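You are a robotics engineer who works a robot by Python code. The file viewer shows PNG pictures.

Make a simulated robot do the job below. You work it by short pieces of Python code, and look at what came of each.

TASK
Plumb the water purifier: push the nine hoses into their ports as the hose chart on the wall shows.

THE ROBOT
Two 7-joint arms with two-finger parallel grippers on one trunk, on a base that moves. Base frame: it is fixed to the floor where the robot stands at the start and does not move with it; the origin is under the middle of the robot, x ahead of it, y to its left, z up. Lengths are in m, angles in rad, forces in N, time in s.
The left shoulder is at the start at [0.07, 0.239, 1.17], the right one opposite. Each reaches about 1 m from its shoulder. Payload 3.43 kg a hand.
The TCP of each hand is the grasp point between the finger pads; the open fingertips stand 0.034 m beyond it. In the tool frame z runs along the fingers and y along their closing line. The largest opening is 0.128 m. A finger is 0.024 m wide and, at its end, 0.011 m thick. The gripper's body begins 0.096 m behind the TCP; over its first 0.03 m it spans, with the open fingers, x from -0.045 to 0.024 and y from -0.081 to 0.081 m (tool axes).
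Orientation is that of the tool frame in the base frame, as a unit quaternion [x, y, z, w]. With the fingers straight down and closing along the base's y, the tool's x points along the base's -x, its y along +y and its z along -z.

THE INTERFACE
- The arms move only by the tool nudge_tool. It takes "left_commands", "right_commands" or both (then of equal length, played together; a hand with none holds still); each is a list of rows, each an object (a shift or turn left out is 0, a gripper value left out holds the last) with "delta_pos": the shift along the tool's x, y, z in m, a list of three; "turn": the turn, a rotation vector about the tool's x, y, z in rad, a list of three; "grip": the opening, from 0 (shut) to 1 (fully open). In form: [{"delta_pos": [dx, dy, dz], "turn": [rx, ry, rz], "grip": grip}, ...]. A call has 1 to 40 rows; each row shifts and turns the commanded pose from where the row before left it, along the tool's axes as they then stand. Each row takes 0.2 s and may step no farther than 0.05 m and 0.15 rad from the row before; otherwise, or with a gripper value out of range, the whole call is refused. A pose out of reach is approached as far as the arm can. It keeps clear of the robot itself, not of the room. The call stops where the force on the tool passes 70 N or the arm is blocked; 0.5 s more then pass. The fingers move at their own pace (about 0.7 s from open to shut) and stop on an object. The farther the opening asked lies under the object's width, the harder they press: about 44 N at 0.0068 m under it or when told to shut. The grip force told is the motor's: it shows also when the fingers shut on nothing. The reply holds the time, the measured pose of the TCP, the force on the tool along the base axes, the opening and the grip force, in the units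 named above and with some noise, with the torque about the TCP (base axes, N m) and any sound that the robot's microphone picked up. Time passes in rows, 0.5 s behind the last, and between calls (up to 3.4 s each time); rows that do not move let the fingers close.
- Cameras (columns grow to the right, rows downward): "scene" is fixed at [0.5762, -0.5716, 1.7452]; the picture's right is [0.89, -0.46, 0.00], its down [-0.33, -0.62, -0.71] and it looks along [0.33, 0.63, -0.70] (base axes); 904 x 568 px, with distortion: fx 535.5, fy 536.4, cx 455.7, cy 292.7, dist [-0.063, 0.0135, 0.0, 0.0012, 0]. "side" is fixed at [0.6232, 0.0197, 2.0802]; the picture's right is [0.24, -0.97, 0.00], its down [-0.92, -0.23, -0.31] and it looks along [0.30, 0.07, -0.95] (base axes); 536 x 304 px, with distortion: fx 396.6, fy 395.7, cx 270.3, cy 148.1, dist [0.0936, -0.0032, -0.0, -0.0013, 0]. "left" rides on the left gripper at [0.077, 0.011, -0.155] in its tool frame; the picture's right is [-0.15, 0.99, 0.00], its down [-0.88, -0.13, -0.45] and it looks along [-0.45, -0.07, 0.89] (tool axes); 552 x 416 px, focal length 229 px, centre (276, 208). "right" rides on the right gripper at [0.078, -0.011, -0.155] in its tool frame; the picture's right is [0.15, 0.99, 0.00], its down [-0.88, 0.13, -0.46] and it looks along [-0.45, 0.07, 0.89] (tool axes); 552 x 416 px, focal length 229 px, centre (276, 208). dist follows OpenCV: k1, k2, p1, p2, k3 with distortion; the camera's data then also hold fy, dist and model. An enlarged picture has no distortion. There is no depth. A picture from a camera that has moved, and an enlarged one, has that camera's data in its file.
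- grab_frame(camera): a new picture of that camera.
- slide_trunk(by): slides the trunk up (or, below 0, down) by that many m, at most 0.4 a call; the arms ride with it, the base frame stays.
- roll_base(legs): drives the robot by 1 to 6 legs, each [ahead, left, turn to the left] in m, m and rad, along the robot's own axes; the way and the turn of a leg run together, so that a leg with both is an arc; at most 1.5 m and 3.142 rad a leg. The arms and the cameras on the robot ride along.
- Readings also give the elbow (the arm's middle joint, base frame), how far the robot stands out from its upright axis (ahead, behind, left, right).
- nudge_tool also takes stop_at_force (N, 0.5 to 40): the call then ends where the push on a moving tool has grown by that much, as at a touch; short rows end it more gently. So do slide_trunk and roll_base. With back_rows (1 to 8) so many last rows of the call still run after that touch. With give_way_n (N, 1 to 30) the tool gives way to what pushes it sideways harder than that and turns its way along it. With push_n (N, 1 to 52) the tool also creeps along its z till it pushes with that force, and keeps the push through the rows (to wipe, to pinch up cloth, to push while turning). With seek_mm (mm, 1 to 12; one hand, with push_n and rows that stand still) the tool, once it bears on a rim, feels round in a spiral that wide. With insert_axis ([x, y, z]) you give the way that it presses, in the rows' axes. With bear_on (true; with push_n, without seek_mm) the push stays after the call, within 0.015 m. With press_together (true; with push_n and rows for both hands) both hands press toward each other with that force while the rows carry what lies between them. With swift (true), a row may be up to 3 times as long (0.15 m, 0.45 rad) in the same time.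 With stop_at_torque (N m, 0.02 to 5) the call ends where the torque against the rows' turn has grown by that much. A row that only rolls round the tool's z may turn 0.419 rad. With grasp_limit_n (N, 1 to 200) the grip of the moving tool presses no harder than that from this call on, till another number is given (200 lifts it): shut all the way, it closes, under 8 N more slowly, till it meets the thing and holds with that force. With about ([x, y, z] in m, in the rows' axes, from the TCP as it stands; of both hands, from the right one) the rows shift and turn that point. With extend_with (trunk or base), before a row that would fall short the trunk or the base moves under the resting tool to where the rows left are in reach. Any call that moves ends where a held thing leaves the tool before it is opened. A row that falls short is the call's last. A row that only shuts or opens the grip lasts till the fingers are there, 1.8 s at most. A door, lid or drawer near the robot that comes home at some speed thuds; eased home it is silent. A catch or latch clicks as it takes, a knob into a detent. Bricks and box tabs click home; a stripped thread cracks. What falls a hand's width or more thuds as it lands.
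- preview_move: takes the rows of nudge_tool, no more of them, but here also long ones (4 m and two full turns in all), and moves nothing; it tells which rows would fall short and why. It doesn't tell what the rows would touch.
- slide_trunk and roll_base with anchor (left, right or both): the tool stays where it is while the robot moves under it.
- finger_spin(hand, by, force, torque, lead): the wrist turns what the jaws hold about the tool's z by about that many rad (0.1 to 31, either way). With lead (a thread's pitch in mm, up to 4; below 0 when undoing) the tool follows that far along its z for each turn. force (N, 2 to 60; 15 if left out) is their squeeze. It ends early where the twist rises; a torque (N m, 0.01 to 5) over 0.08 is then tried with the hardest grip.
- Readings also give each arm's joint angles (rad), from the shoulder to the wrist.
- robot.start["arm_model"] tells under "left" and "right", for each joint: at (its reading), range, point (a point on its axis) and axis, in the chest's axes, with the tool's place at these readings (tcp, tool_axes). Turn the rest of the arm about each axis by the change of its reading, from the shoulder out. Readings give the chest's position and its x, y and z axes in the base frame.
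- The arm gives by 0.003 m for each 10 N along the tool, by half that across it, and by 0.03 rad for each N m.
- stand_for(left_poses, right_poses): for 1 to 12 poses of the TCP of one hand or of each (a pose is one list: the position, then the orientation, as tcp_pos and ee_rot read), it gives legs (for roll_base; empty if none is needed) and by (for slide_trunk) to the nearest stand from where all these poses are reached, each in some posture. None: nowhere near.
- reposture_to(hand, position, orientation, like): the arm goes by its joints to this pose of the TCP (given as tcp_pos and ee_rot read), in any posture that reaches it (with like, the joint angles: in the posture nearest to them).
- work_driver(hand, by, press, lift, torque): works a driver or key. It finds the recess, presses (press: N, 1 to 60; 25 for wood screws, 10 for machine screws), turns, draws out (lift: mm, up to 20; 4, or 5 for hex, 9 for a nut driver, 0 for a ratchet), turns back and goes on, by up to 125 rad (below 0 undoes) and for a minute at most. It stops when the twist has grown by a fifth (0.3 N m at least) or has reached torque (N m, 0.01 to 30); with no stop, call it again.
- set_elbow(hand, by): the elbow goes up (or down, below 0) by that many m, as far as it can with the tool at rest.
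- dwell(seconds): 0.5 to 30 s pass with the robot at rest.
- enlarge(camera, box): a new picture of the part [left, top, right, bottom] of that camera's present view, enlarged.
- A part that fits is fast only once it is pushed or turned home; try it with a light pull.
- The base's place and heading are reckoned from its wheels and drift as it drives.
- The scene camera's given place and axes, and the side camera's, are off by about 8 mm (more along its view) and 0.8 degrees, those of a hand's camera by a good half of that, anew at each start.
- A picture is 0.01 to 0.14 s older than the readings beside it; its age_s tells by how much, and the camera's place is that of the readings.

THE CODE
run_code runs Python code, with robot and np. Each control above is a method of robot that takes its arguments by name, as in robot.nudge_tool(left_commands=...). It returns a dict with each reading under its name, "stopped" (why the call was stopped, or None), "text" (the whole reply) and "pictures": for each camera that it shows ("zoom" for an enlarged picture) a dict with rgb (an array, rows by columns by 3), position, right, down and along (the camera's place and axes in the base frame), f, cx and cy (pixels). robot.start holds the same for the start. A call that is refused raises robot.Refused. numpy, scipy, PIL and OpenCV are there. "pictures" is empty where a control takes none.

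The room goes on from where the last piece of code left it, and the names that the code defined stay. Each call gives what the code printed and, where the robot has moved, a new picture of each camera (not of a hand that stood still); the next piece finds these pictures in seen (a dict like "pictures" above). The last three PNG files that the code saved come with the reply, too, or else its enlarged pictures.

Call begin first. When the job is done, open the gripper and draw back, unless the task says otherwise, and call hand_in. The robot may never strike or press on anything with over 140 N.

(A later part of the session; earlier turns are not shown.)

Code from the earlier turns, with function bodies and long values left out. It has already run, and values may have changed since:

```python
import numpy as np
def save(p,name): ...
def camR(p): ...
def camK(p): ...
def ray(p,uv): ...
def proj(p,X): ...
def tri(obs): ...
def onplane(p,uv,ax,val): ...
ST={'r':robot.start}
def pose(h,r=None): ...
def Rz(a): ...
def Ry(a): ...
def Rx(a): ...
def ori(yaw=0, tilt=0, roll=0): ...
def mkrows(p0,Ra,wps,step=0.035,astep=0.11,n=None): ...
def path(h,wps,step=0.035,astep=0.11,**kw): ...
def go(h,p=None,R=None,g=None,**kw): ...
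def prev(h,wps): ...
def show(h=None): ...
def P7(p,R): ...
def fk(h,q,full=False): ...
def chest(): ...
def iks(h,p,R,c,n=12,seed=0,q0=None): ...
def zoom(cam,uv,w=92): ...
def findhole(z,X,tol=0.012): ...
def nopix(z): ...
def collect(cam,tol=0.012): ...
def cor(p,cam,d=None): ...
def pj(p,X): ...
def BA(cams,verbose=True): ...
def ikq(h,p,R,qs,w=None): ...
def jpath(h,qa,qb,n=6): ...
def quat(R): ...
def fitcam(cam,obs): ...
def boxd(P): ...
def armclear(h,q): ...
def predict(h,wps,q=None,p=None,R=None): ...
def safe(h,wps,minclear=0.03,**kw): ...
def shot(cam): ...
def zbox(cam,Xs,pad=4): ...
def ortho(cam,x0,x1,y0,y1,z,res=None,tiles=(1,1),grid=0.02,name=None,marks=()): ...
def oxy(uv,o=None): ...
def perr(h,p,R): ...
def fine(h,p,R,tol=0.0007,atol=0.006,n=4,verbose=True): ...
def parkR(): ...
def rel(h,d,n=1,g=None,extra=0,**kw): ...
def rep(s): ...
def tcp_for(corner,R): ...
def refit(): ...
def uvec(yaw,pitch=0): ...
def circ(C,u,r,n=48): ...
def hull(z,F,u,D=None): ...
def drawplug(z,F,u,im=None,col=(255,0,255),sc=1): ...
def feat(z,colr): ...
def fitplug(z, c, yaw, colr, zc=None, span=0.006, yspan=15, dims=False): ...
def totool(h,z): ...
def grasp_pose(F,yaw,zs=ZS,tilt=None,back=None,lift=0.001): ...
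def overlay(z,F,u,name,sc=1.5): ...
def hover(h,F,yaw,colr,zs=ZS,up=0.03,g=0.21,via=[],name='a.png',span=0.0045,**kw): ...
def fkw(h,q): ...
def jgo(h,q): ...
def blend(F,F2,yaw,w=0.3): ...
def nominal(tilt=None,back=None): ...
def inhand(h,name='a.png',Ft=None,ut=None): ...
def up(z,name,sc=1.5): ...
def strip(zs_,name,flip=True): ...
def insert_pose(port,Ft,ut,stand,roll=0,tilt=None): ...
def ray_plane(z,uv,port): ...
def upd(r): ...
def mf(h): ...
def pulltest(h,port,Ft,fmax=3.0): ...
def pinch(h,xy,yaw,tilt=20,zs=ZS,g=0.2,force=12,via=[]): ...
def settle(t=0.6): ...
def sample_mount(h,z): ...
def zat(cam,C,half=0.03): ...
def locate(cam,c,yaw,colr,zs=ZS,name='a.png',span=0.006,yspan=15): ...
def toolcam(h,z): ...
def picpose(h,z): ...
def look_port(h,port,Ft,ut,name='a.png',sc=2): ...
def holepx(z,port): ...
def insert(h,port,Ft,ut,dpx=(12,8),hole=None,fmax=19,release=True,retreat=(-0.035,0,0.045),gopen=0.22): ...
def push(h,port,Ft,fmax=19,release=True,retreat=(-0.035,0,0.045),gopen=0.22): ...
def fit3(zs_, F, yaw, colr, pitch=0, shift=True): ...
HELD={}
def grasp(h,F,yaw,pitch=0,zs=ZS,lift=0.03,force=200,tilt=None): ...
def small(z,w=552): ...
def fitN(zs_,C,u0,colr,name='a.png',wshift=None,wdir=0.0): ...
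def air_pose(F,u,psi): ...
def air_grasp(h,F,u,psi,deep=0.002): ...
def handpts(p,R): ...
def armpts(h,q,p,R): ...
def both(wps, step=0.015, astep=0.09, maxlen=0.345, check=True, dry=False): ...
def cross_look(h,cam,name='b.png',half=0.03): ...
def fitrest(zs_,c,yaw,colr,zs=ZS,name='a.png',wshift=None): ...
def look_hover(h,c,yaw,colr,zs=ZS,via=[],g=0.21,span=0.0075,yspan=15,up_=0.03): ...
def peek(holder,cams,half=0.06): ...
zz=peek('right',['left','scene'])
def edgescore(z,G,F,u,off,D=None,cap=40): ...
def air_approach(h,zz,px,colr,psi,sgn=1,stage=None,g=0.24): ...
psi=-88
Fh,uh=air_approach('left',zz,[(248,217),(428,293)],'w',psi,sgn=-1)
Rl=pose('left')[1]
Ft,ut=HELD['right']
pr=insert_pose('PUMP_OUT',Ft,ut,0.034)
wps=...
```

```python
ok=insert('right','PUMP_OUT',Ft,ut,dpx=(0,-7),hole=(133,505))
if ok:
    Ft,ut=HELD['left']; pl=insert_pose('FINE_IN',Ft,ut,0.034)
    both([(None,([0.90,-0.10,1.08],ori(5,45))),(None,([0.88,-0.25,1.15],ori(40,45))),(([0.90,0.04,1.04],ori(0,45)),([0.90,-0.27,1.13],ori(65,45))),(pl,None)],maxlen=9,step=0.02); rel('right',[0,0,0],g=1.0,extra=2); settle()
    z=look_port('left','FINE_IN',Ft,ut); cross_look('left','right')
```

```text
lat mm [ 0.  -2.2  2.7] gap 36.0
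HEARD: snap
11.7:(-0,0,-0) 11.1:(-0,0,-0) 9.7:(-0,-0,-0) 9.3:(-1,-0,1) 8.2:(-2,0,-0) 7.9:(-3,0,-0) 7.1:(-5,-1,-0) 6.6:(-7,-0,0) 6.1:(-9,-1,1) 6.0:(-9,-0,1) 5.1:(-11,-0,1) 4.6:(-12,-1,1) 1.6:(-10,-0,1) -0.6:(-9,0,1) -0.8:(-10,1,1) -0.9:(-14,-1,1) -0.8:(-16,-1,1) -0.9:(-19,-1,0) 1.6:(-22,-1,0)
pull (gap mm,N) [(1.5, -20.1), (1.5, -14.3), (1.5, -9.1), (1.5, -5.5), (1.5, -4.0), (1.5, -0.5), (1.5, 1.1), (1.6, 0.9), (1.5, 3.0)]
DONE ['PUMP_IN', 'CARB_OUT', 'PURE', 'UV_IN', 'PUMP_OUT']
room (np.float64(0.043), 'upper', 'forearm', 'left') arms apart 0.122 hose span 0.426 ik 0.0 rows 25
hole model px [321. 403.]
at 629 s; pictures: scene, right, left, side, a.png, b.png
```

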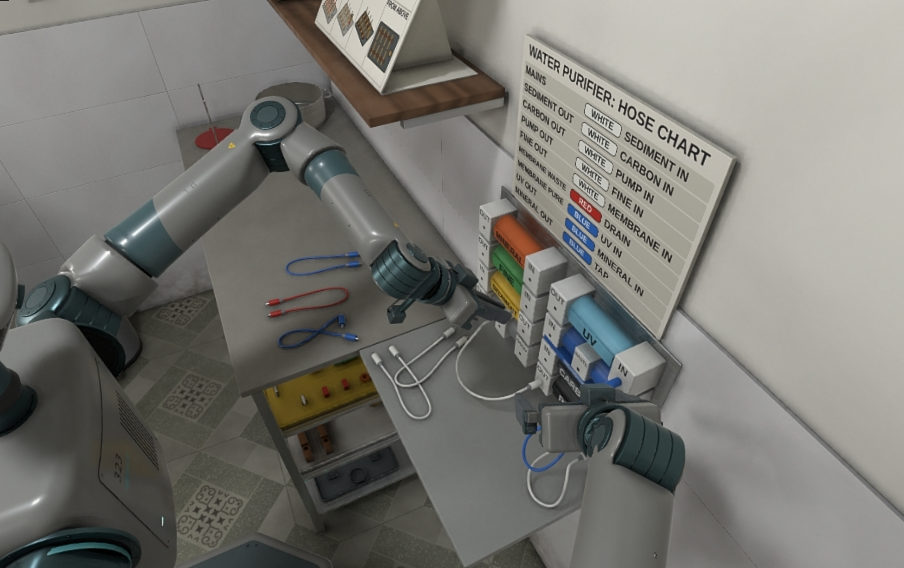

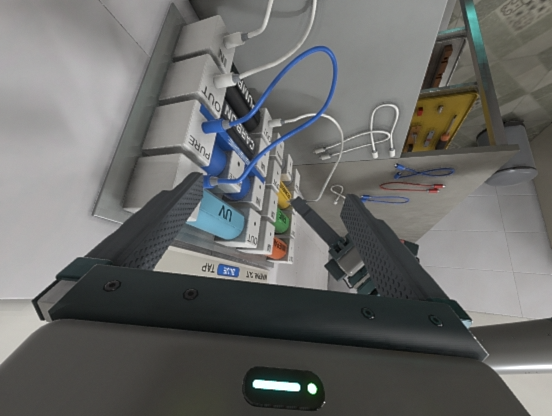

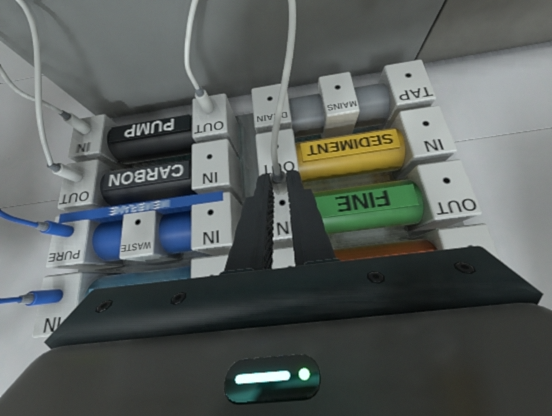

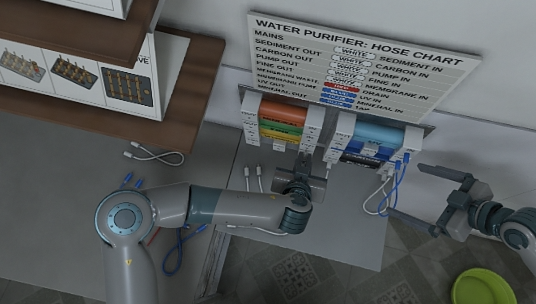

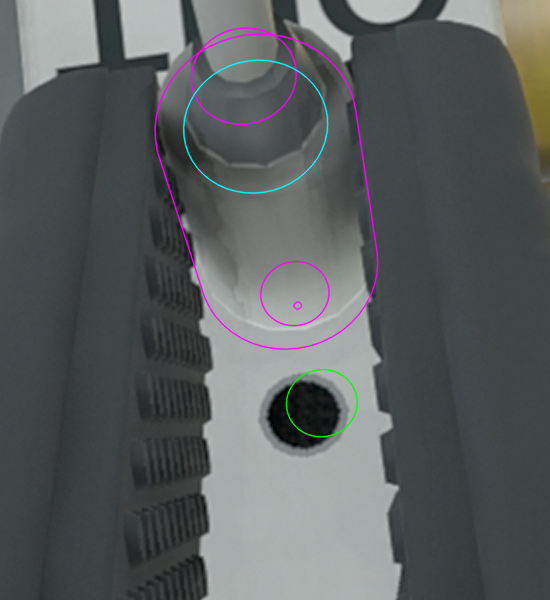

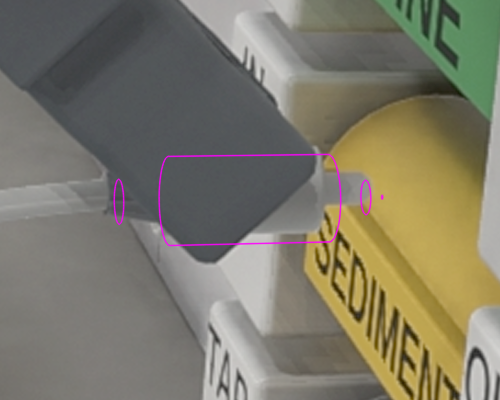

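```python
ok=insert('left','FINE_IN',Ft,ut,dpx=(-2,-19),hole=(304,413))
if ok:
    safe('right',[([0.86,-0.30,1.17],ori(65,45),0.5)])
    safe('left',[([0.88,0.08,1.08],ori(-10,45),0.6),([0.88,0.17,0.96],ori(-40,28))]); settle()
    o=ortho('left',0.72,1.0,-0.04,0.24,0.807,name='a.png',res=0.0004)
```

```text
lat mm [ 0.  -1.7  1.9] gap 35.3
HEARD: snap
12.1:(-0,-0,0) 11.0:(0,0,-0) 12.2:(-0,0,-0) 9.9:(-0,-0,-0) 8.7:(0,-0,-0) 6.8:(-2,-0,-1) 7.5:(-3,0,-1) 7.0:(-3,-0,-1) 6.1:(-5,1,0) 5.6:(-6,0,0) 4.3:(-8,1,-0) 4.0:(-9,1,0) 3.2:(-11,1,1) 0.8:(-10,1,-2) 0.6:(-9,1,-0) -0.5:(-10,1,0) -0.6:(-12,1,-0) -0.5:(-15,1,-0) -0.6:(-18,2,-0) -0.5:(-20,2,-0)
pull (gap mm,N) [(-0.6, -17.3), (-0.6, -12.1), (-0.6, -7.1), (-0.5, -5.2), (-0.5, -3.0), (-0.5, -0.6), (-0.5, 2.6), (-0.5, 3.5)]
DONE ['PUMP_IN', 'CARB_OUT', 'PURE', 'UV_IN', 'PUMP_OUT', 'FINE_IN']
at 661 s; pictures: scene, right, left, side, a.png
```

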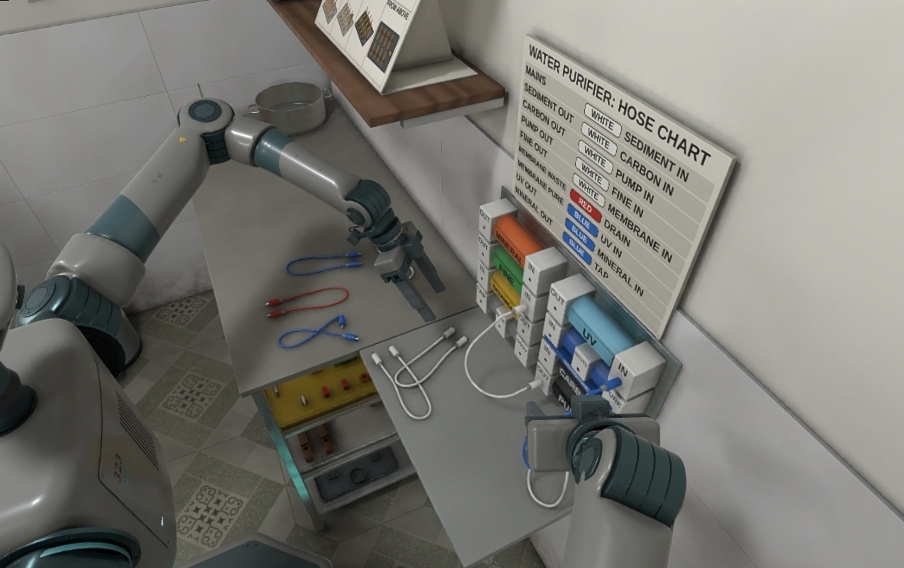

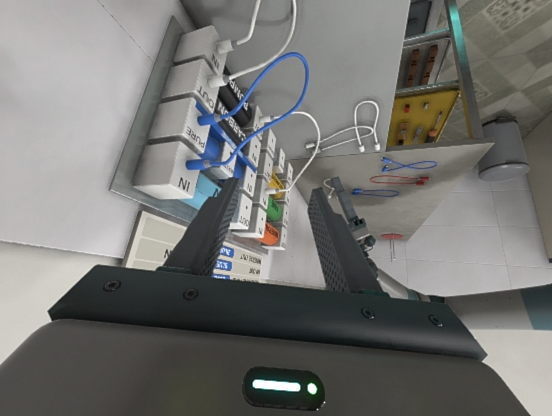

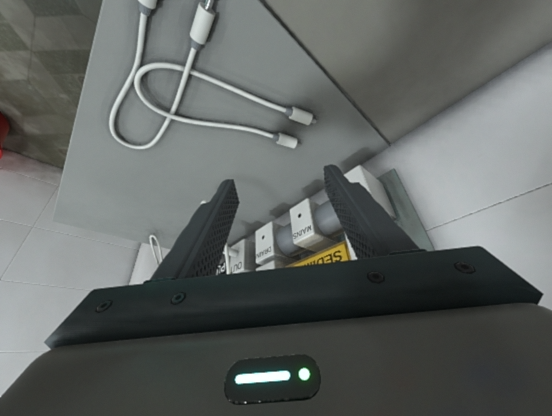

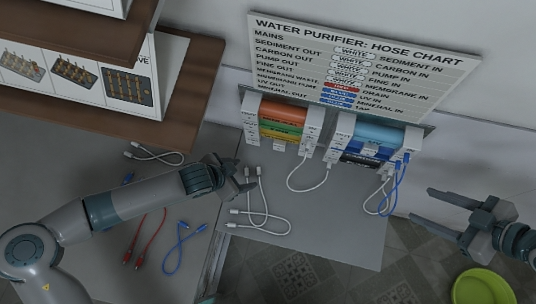

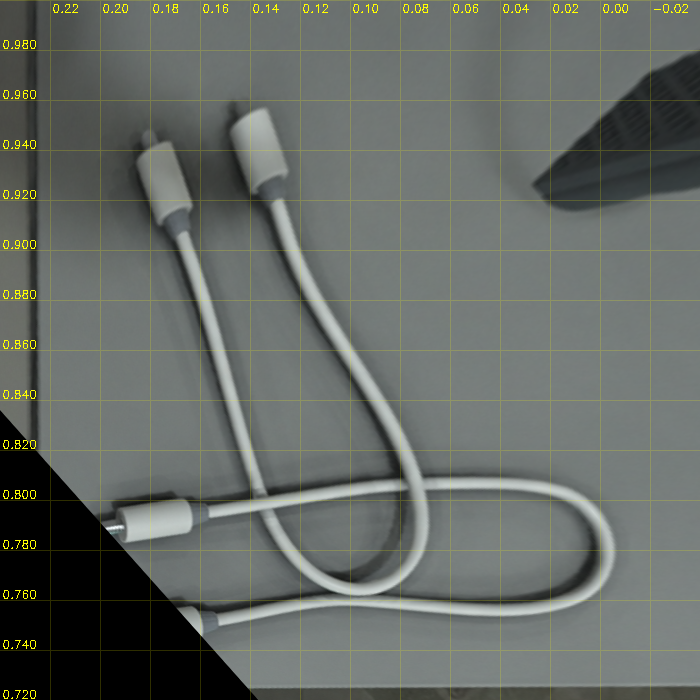

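```python
F,yw,pt=look_hover('left',(0.941,0.137),14,'w')
```

```text
first [0.952  0.1407 0.807 ] 19.1 0.8
rest F [0.9521 0.1416 0.807 ] yaw 18.8 pitch -0.8 shifts [ 0.3  0.1 -0.7  0.4] score 0.78
at 664 s; pictures: scene, left, side, a.png
```

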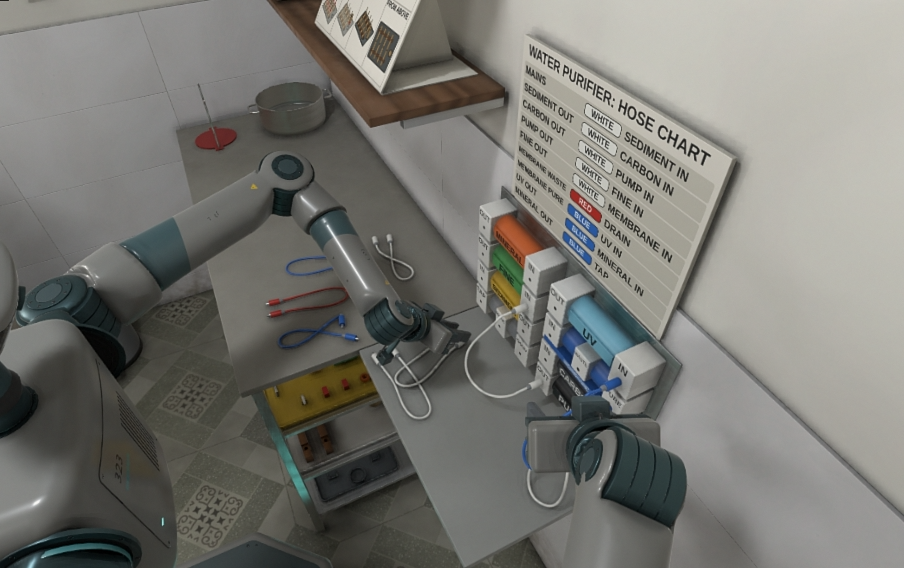

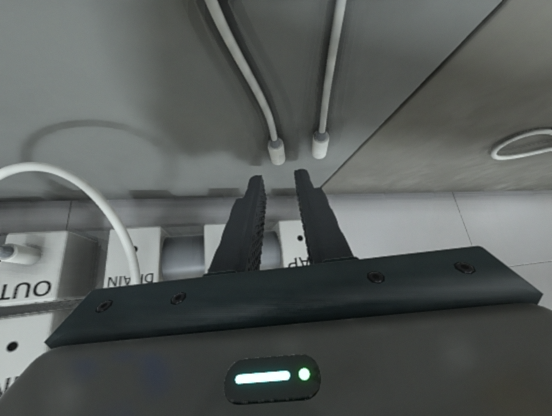

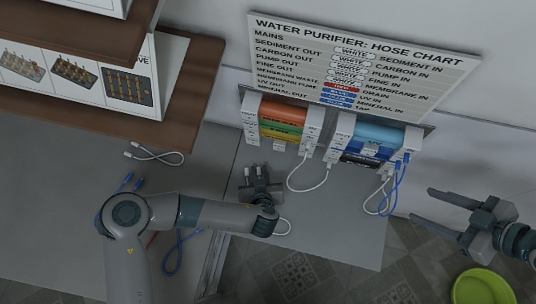

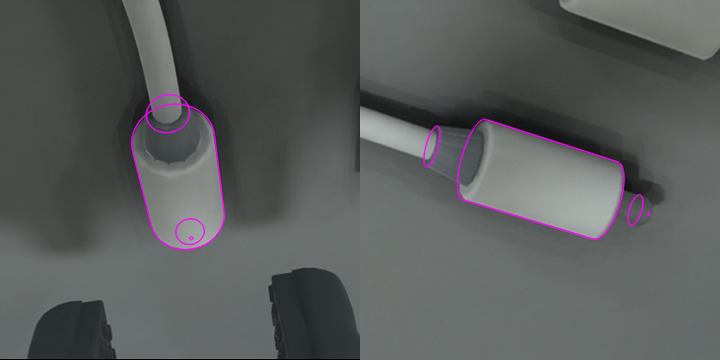

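```python
grasp('left',F,yw,0)
VB=[[0.70,-0.03,0.8],[0.98,-0.03,0.8],[0.70,0.24,0.8],[0.98,0.24,0.8],[0.83,0.1,0.95]]
zz=[]
for p,R in (([0.88,0.12,0.96],ori(10,45)),([0.85,0.11,1.08],ori(5,50)),([0.845,0.10,1.13],ori(5,52)),([0.84,0.09,1.17],ori(5,55))):
    try: safe('left',[(p,R)],step=0.01)
    except RuntimeError: break
    settle(); zz.append(small(zbox('scene',VB),520))
strip(zz,'a.png')
```

```text
STOPPED: stopped in row 11 (left hand): the force on the tool changed by as much as was asked; the commanded pose now l
corner [0.9296 0.1326 0.8005] err mm [2.4 2.1 0.4]
w 0.0129 Ft [-0.0093  0.      0.0458] nominal [-0.0071  0.      0.0446]
at 686 s; pictures: scene, left, side, a.png
```

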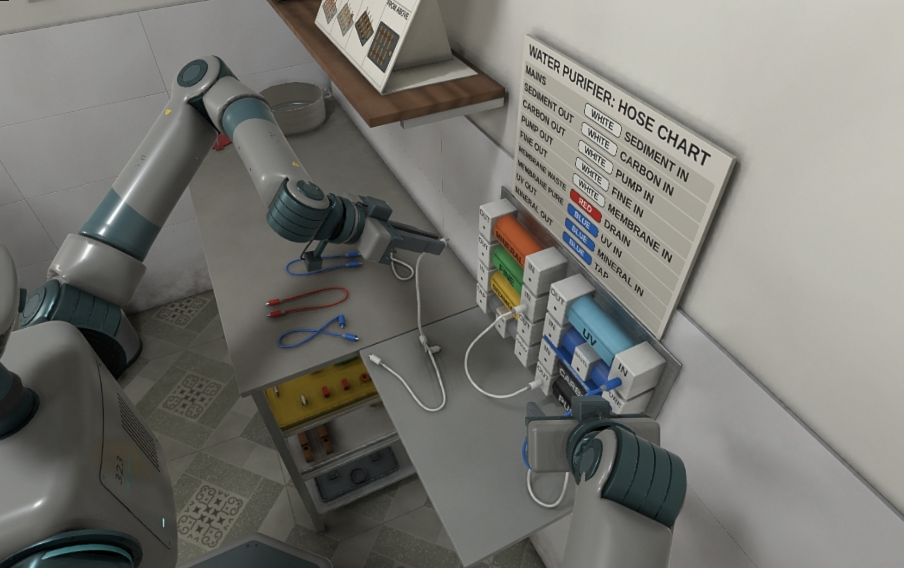

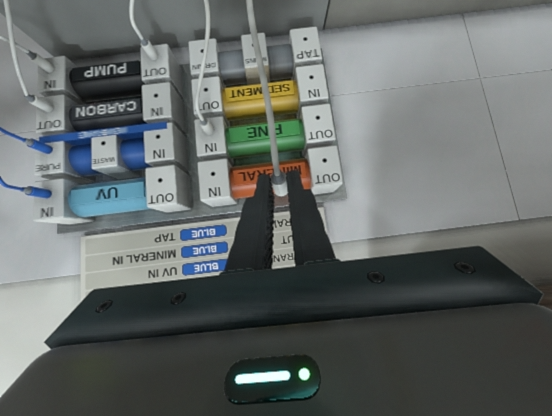

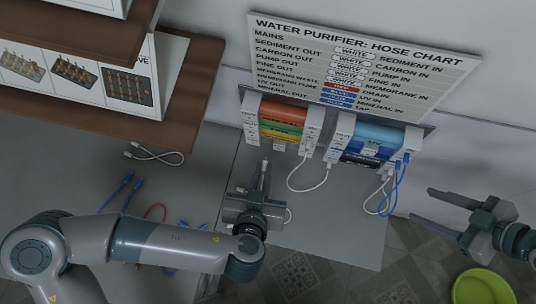

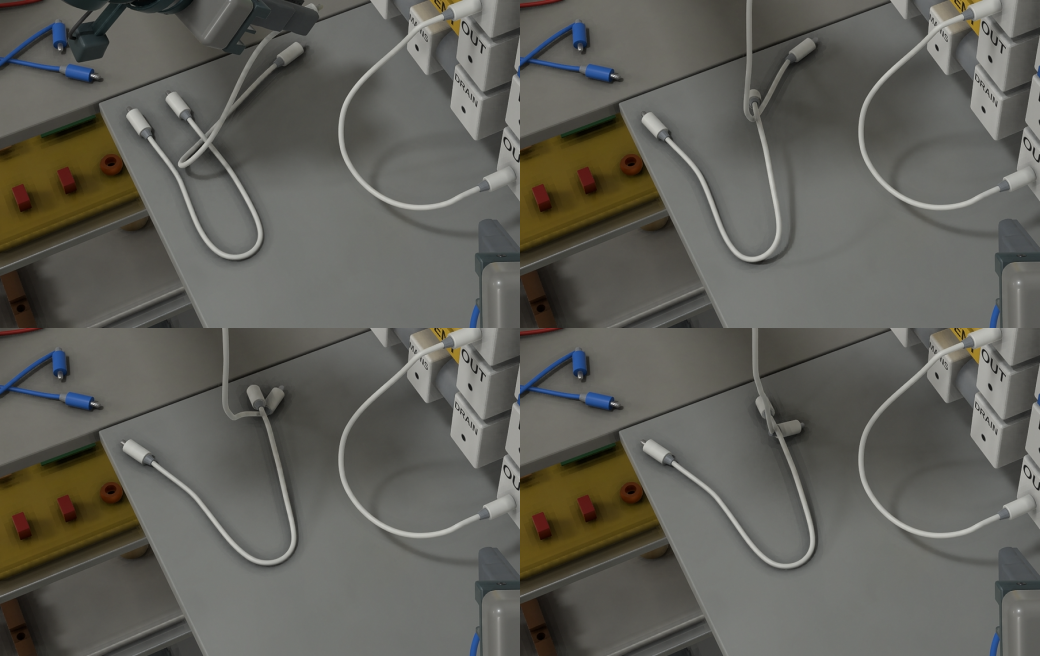

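```python
zz=[]
for p,R in (([0.835,0.085,1.19],ori(5,55)),([0.83,0.08,1.21],ori(5,55)),([0.825,0.07,1.24],ori(5,55)),([0.815,0.03,1.28],ori(3,52))):
    try: safe('left',[(p,R)],step=0.006)
    except RuntimeError: break
    settle(); zz.append(small(zbox('scene',VB),520))
strip(zz,'a.png')
```

```text
at 697 s; pictures: scene, left, side, a.png
```

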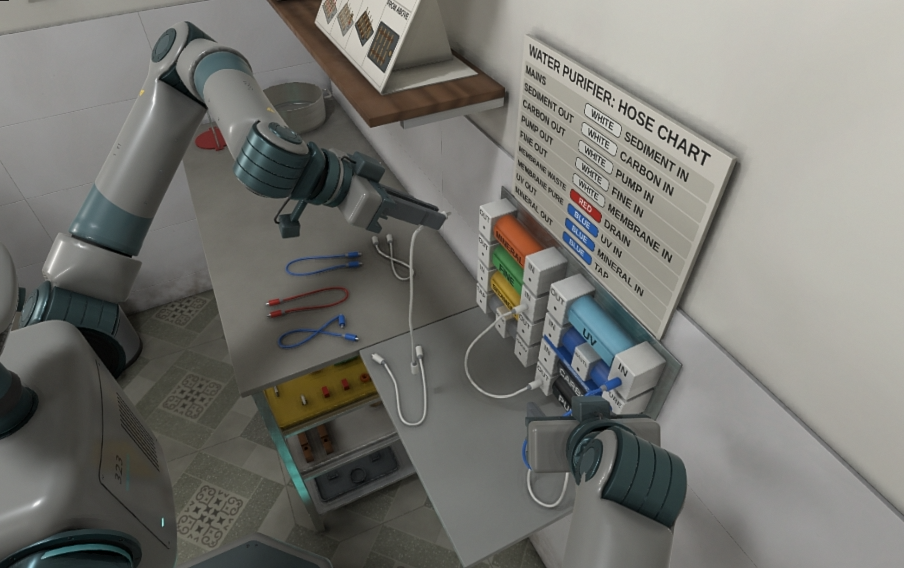

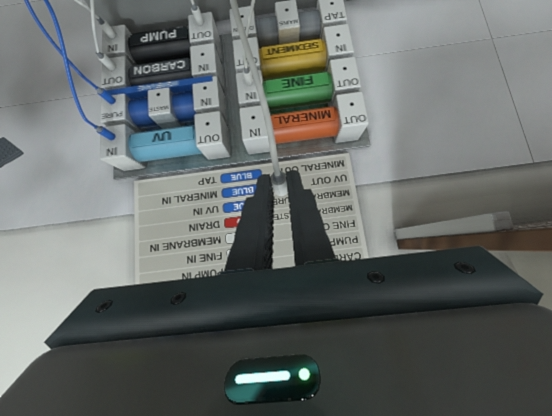

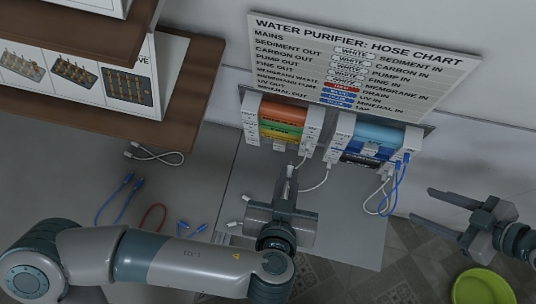

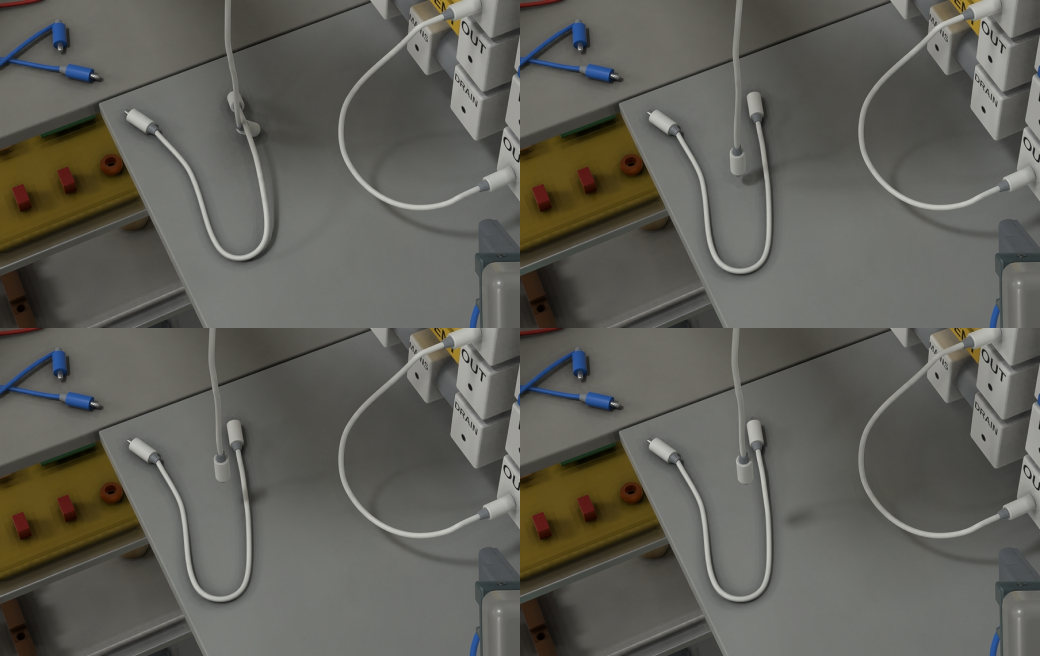

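```python
safe('right',[([0.79,-0.40,1.15],ori(75,50),0.8),([0.78,-0.42,1.02],ori(80,55))])
safe('left',[([0.82,-0.05,1.29],ori(0,50))],step=0.008); settle(4)
zz=peek('left',['right','scene'])
```

```text
at 706 s; pictures: scene, right, left, side, a.png, b.png
```

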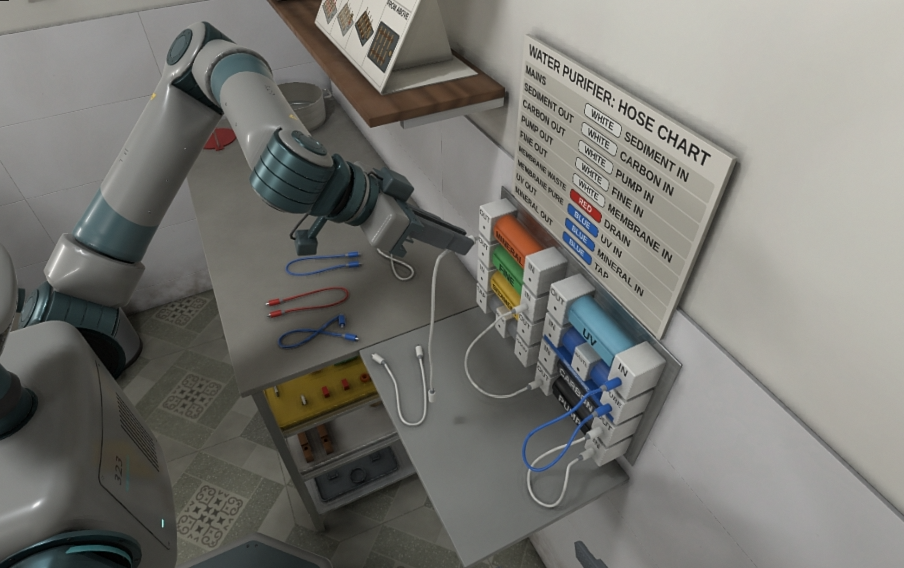

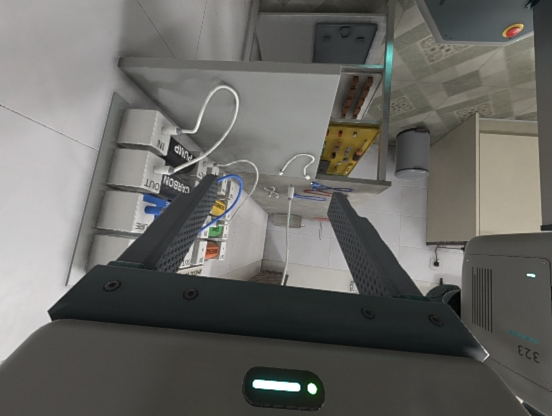

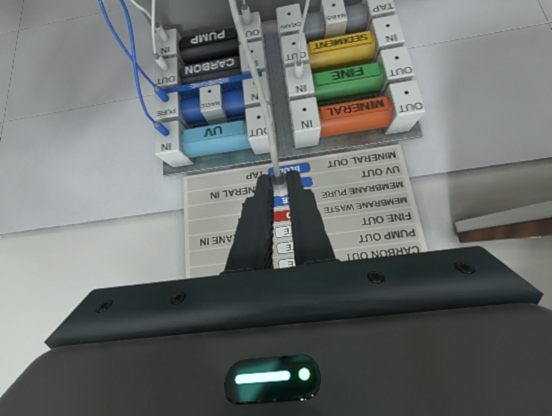

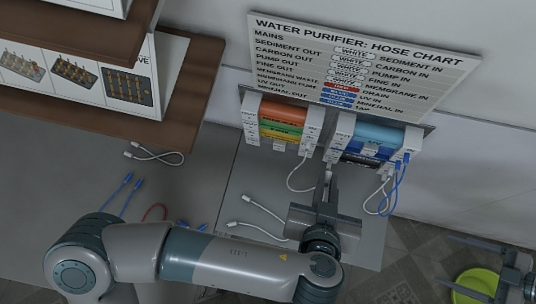

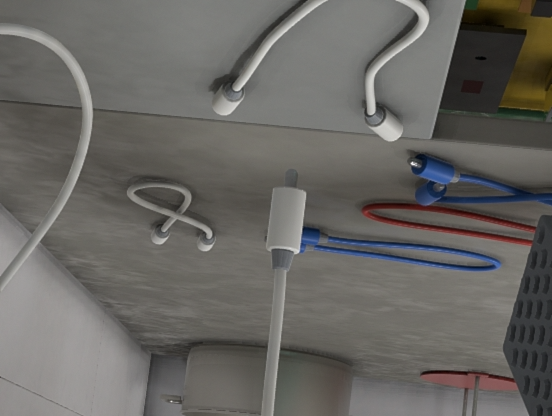

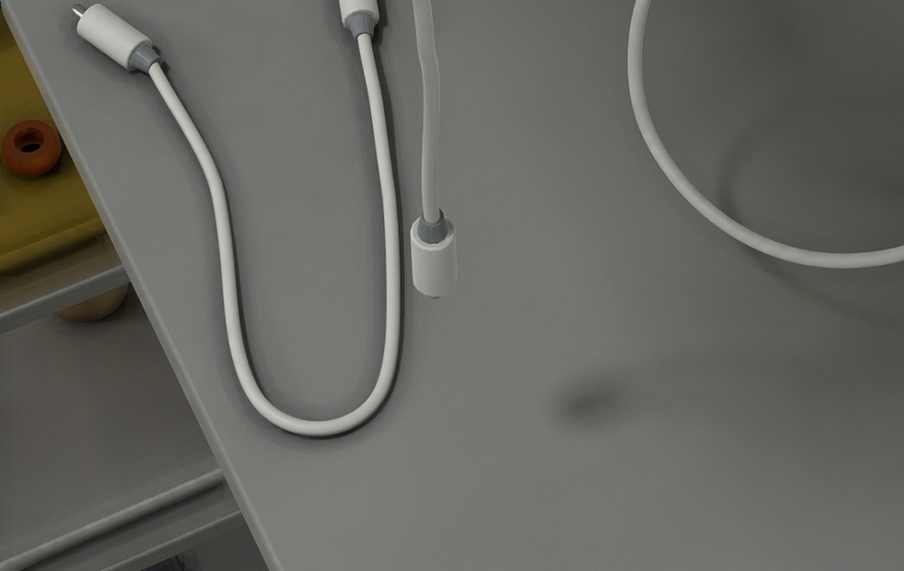

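```python
psi=88
Fh,uh=air_approach('right',zz,[(286,220),(434,257)],'w',psi,stage=[0.77,-0.38,1.02])
```

```text
tri [ 0.7885 -0.0387  0.9181] [0.0012 0.0012]
fitN F [ 0.7887 -0.0352  0.904 ] u [ 0.023  0.02  -1.   ] shifts [0.6 0.4 2.2 0.3] score 0.74
right p [ 0.7865 -0.0958  0.9404] z [ 0.0229  0.7054 -0.7084] y [ 0.9994 -0.0344 -0.002 ] F [0.1, -0.3, 0.3] w 0.0303 gf 0.2 elb [0.6458, -0.5318, 1.265] q [1.885, 0.597, -2.178, 1.932, 2.279, -0.391, 2.356]
fitN F [ 0.7901 -0.0391  0.9046] u [ 0.014  0.067 -0.998] shifts [ 0.3  0.3  2.4  1.1 -1.  -1.9] score 0.7
at 715 s; pictures: scene, right, side, a.png
```

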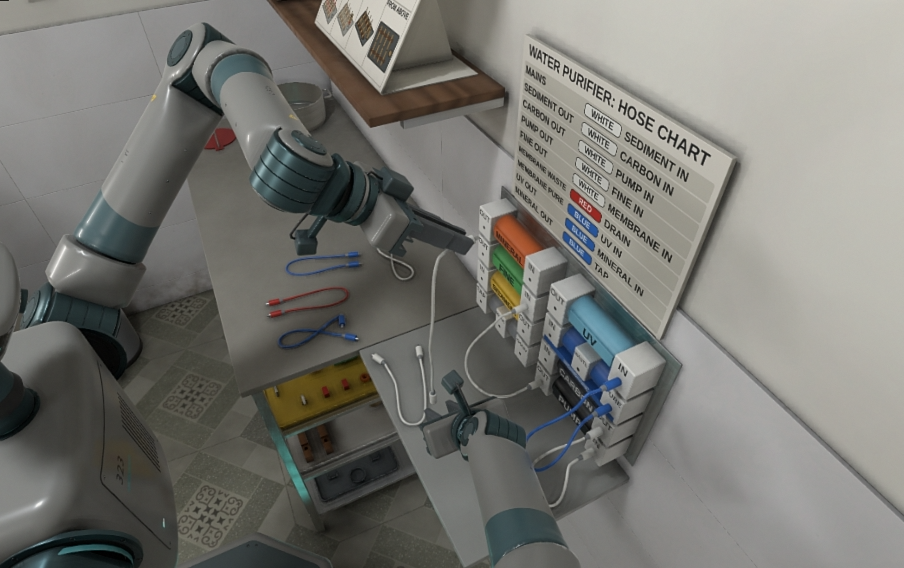

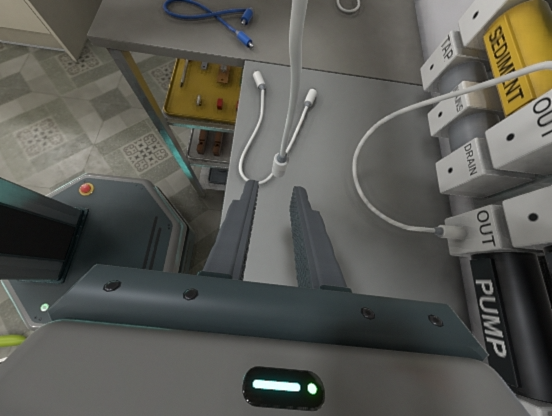

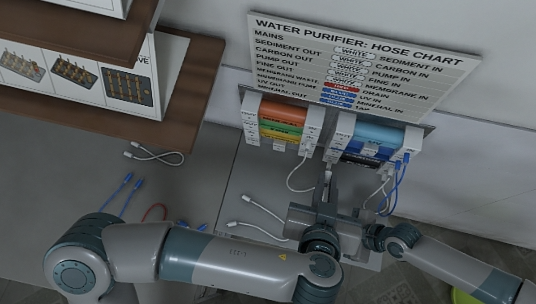

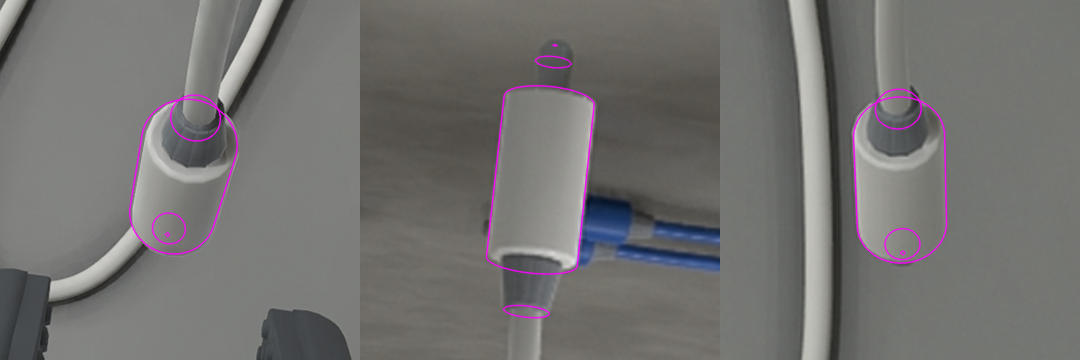

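```python
ST['abs']=True
for i in range(4):
    settle(0.5 if i else 2); z2=zat('right',Fh+[0,0,0.013],0.025); z3=zat('scene',Fh+[0,0,0.013],0.025)
    Fq,uq=fitN([z2,z3,zz[0]],Fh-uh*0.013,[0,0,-1],'w',wshift=[0.05,0.005,0.002],wdir=0.004)
ST['abs']=False
```

```text
fitN F [ 0.7904 -0.0383  0.9018] u [ 0.009  0.035 -0.999] shifts [0.1 0.  0.4 0.1 2.4 3.6] score 0.75
fitN F [ 0.7903 -0.0384  0.9027] u [ 0.009  0.037 -0.999] shifts [0.1 0.2 0.4 0.5 2.5 2.8] score 0.74
fitN F [ 0.7903 -0.0391  0.9038] u [ 0.006  0.042 -0.999] shifts [0.1 0.1 0.1 0.5 2.6 1.9] score 0.74
fitN F [ 0.7903 -0.0395  0.9045] u [ 0.006  0.045 -0.999] shifts [-0.   0.  -0.   0.6  2.7  1.3] score 0.74
at 718 s; pictures: scene, side, a.png
```

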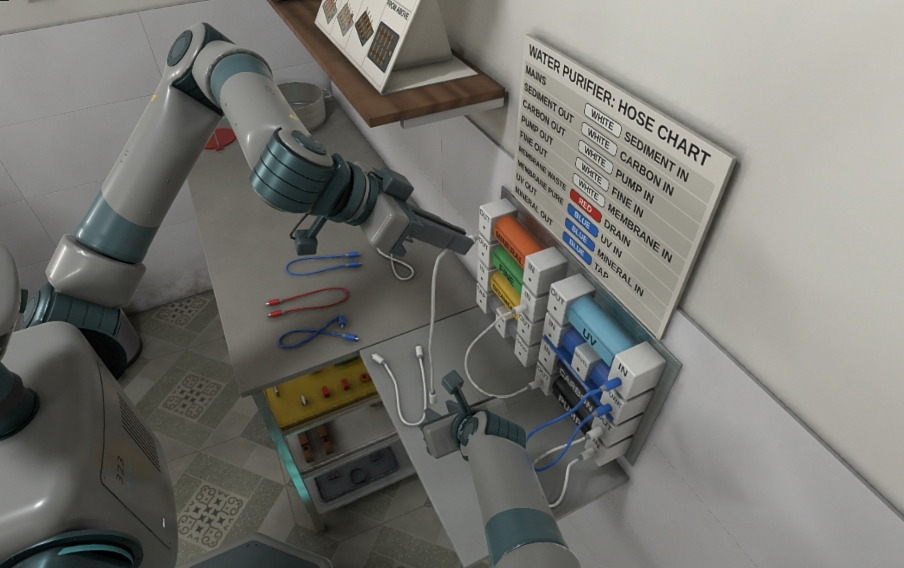

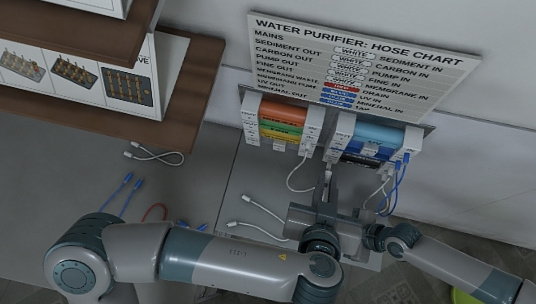

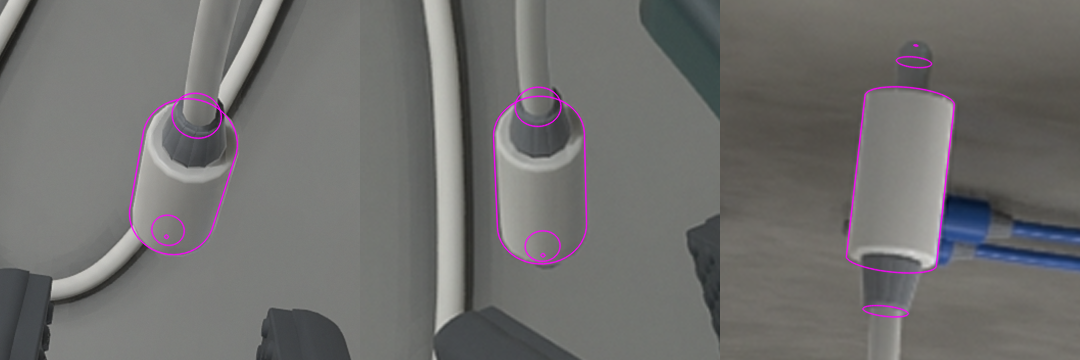

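```python
u_=np.array([0.006,0.03,-1]); u_/=np.linalg.norm(u_)
air_grasp('right',np.array([0.7903,-0.0395,0.9048]),u_,psi)
Rr=pose('right')[1]
Ft,ut=HELD['right']; pr=insert_pose('CARB_IN',Ft,ut,0.034,roll=20)
wps=[(([0.82,0.0,1.2],ori(0,48)),([0.785,-0.11,1.03],Rr)),
     (([0.82,0.11,1.10],ori(-5,45)),([0.82,-0.12,1.08],ori(0,45,15))),
     (([0.83,0.13,1.03],ori(-20,45)),(pr[0]+[-0.02,-0.01,0.04],pr[1])),(None,pr)]
both(wps,maxlen=0.36); settle(); show()
z=look_port('right','CARB_IN',Ft,ut); cross_look('right','left')
```

```text
err mm [ 0.4  0.5 -1.5]
w 0.0124 44.2
room (np.float64(0.115), 'upper', 'wrist', 'left') arms apart 0.059 hose span 0.24 ik 0.0 rows 43
left p [0.8313 0.1295 1.0277] z [ 0.661  -0.2437 -0.7097] y [ 0.3423  0.9396 -0.0039] F [0.2, 0.2, -0.4] w 0.0129 gf 44.6 elb [0.5462, 0.4947, 1.2557] q [1.93, 0.953, -1.927, 2.293, 0.942, -1.004, 1.232]
right p [ 0.9346 -0.087   0.969 ] z [ 0.7117  0.2371 -0.6613] y [-0.0001  0.9414  0.3374] F [-0.3, -0.7, -0.3] w 0.0124 gf 44.2 elb [0.6812, -0.422, 1.2974] q [1.937, 0.318, -2.187, 1.892, 0.723, -0.859, 2.22]
hole model px [162. 526.]
at 735 s; pictures: scene, right, left, side, a.png, b.png
```

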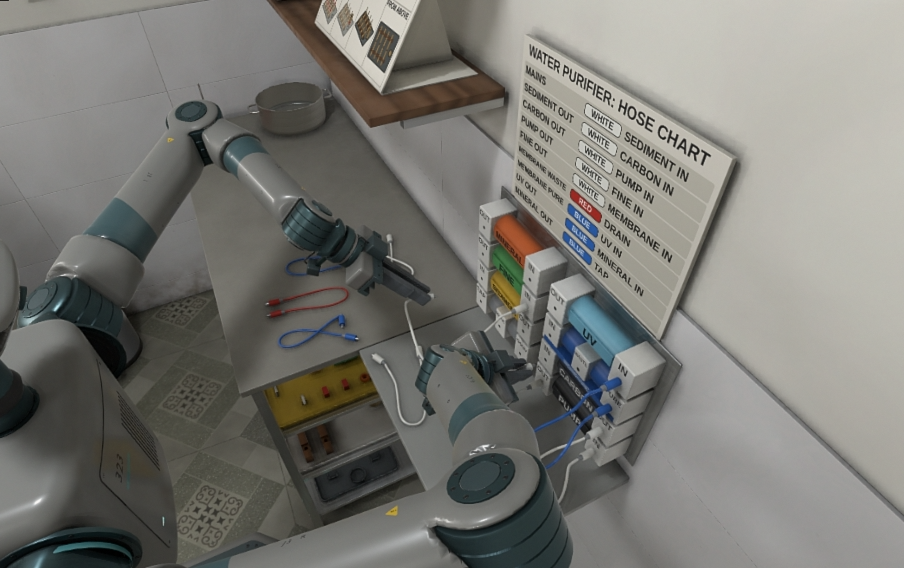

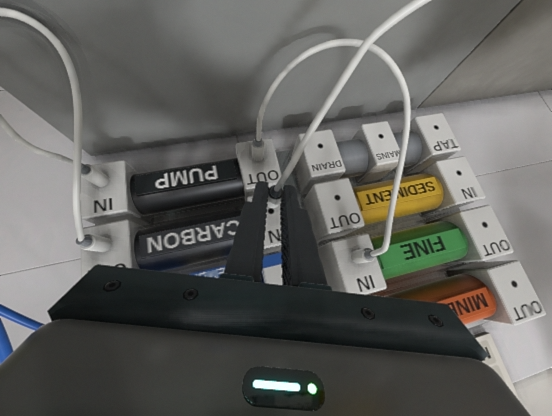

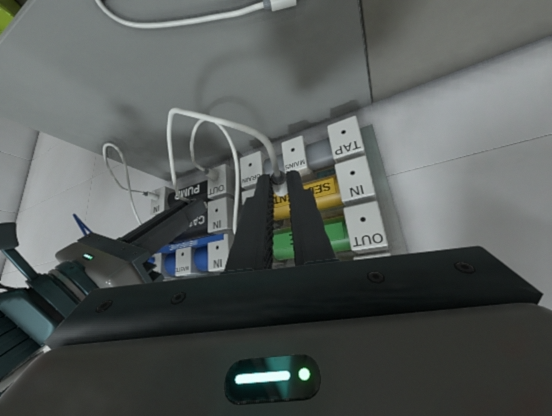

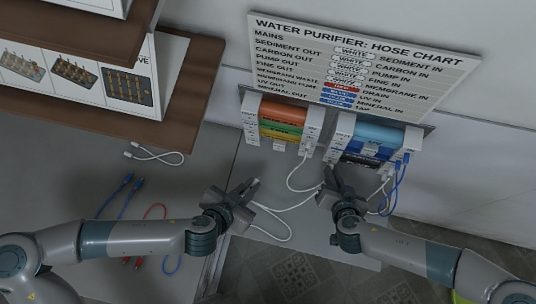

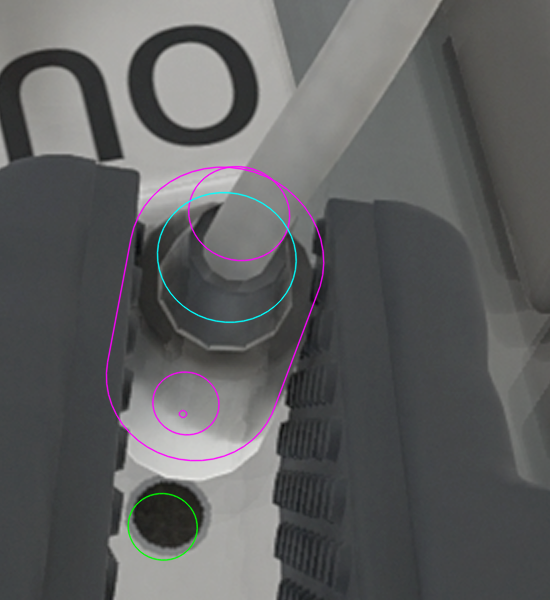

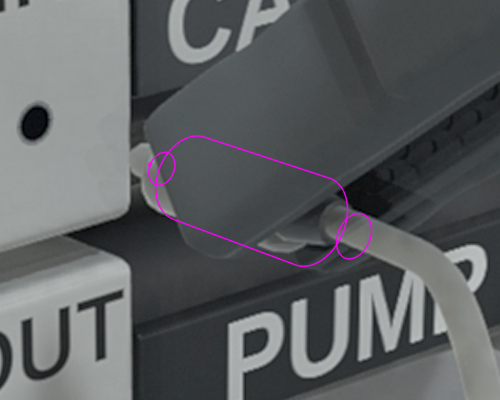

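```python
def adjust(h,ax=0,pitch=0):
    Ft,ut=HELD[h]; n=np.cross(ut,[0,1.,0]); 
    if n@(ori(0,45).T@np.array([0,0,1.]))<0: n=-n
    ut2=ut*np.cos(np.radians(pitch))+n*np.sin(np.radians(pitch)); HELD[h]=(Ft+ut*ax,ut2); return HELD[h]
Ft,ut=adjust('right',0.0025,-1.5)
pr=insert_pose('CARB_IN',Ft,ut,0.034,roll=20); go('right',*pr); settle()
z=look_port('right','CARB_IN',Ft,ut)
```

```text
hole model px [145. 503.]
at 736 s; pictures: scene, side, a.png
```

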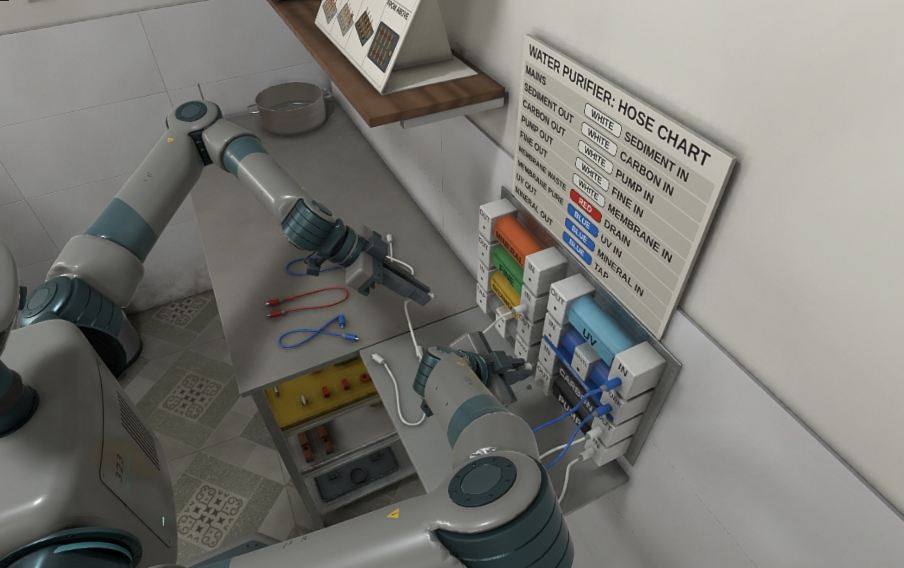

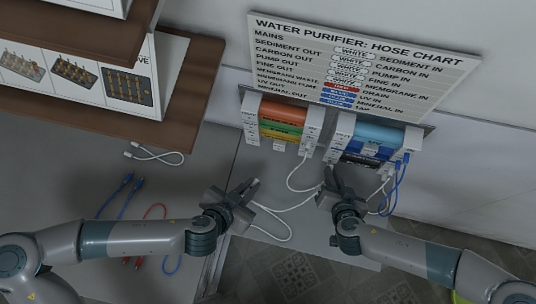

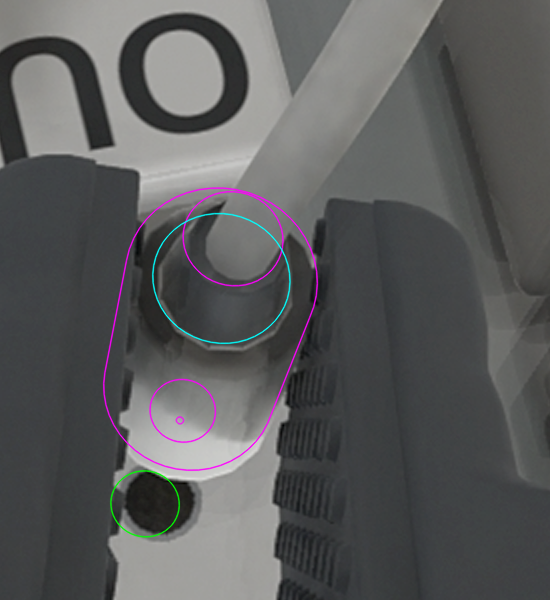

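```python
ok=insert('right','CARB_IN',Ft,ut,dpx=(5,9),retreat=(-0.035,-0.015,0.042))
if ok:
    Ft,ut=HELD['left']; pl=insert_pose('SED_OUT',Ft,ut,0.034,roll=-60)
    both([(None,([0.89,-0.12,1.10],ori(5,45,10))),(None,([0.87,-0.26,1.16],ori(40,45))),(([0.89,0.12,0.99],ori(0,45,-50)),([0.87,-0.30,1.15],ori(62,45))),((pl[0]+[0,0.05,0.005],pl[1]),None),(pl,None)],maxlen=9,step=0.015); rel('right',[0,0,0],g=0.9,extra=2); settle()
    z=look_port('left','SED_OUT',Ft,ut); cross_look('left','side',half=0.02)
```

```text
hole px [160. 504.] score 0.88
lat mm [-0.   0.1 -0.5] gap 33.9
HEARD: snap
12.9:(-0,0,-0) 11.3:(0,0,-1) 10.8:(1,0,0) 9.5:(-0,-0,-1) 8.6:(-2,-0,-2) 7.3:(-3,0,-3) 6.6:(-4,-0,-2) 5.8:(-5,-1,-1) 5.5:(-7,-0,-1) 4.8:(-8,-2,1) 5.1:(-10,-0,-0) 4.6:(-11,-1,-1) 0.7:(-9,-0,1) 0.4:(-9,-0,1) -0.2:(-10,-1,-0) -0.3:(-14,-1,-1) -0.3:(-16,-1,-0) -0.3:(-19,-2,-0) -0.3:(-21,-1,1)
pull (gap mm,N) [(-0.3, -17.9), (-0.3, -14.6), (-0.3, -9.9), (-0.3, -5.6), (-0.3, -3.5), (-0.4, 0.7), (0.2, 2.5), (0.2, 2.9), (0.2, 4.8)]
DONE ['PUMP_IN', 'CARB_OUT', 'PURE', 'UV_IN', 'PUMP_OUT', 'FINE_IN', 'CARB_IN']
room (np.float64(0.119), 'upper', 'wrist', 'left') arms apart 0.157 hose span 0.426 ik 0.0 rows 38
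hole model px [344. 380.]
at 774 s; pictures: scene, right, left, side, a.png, b.png
```

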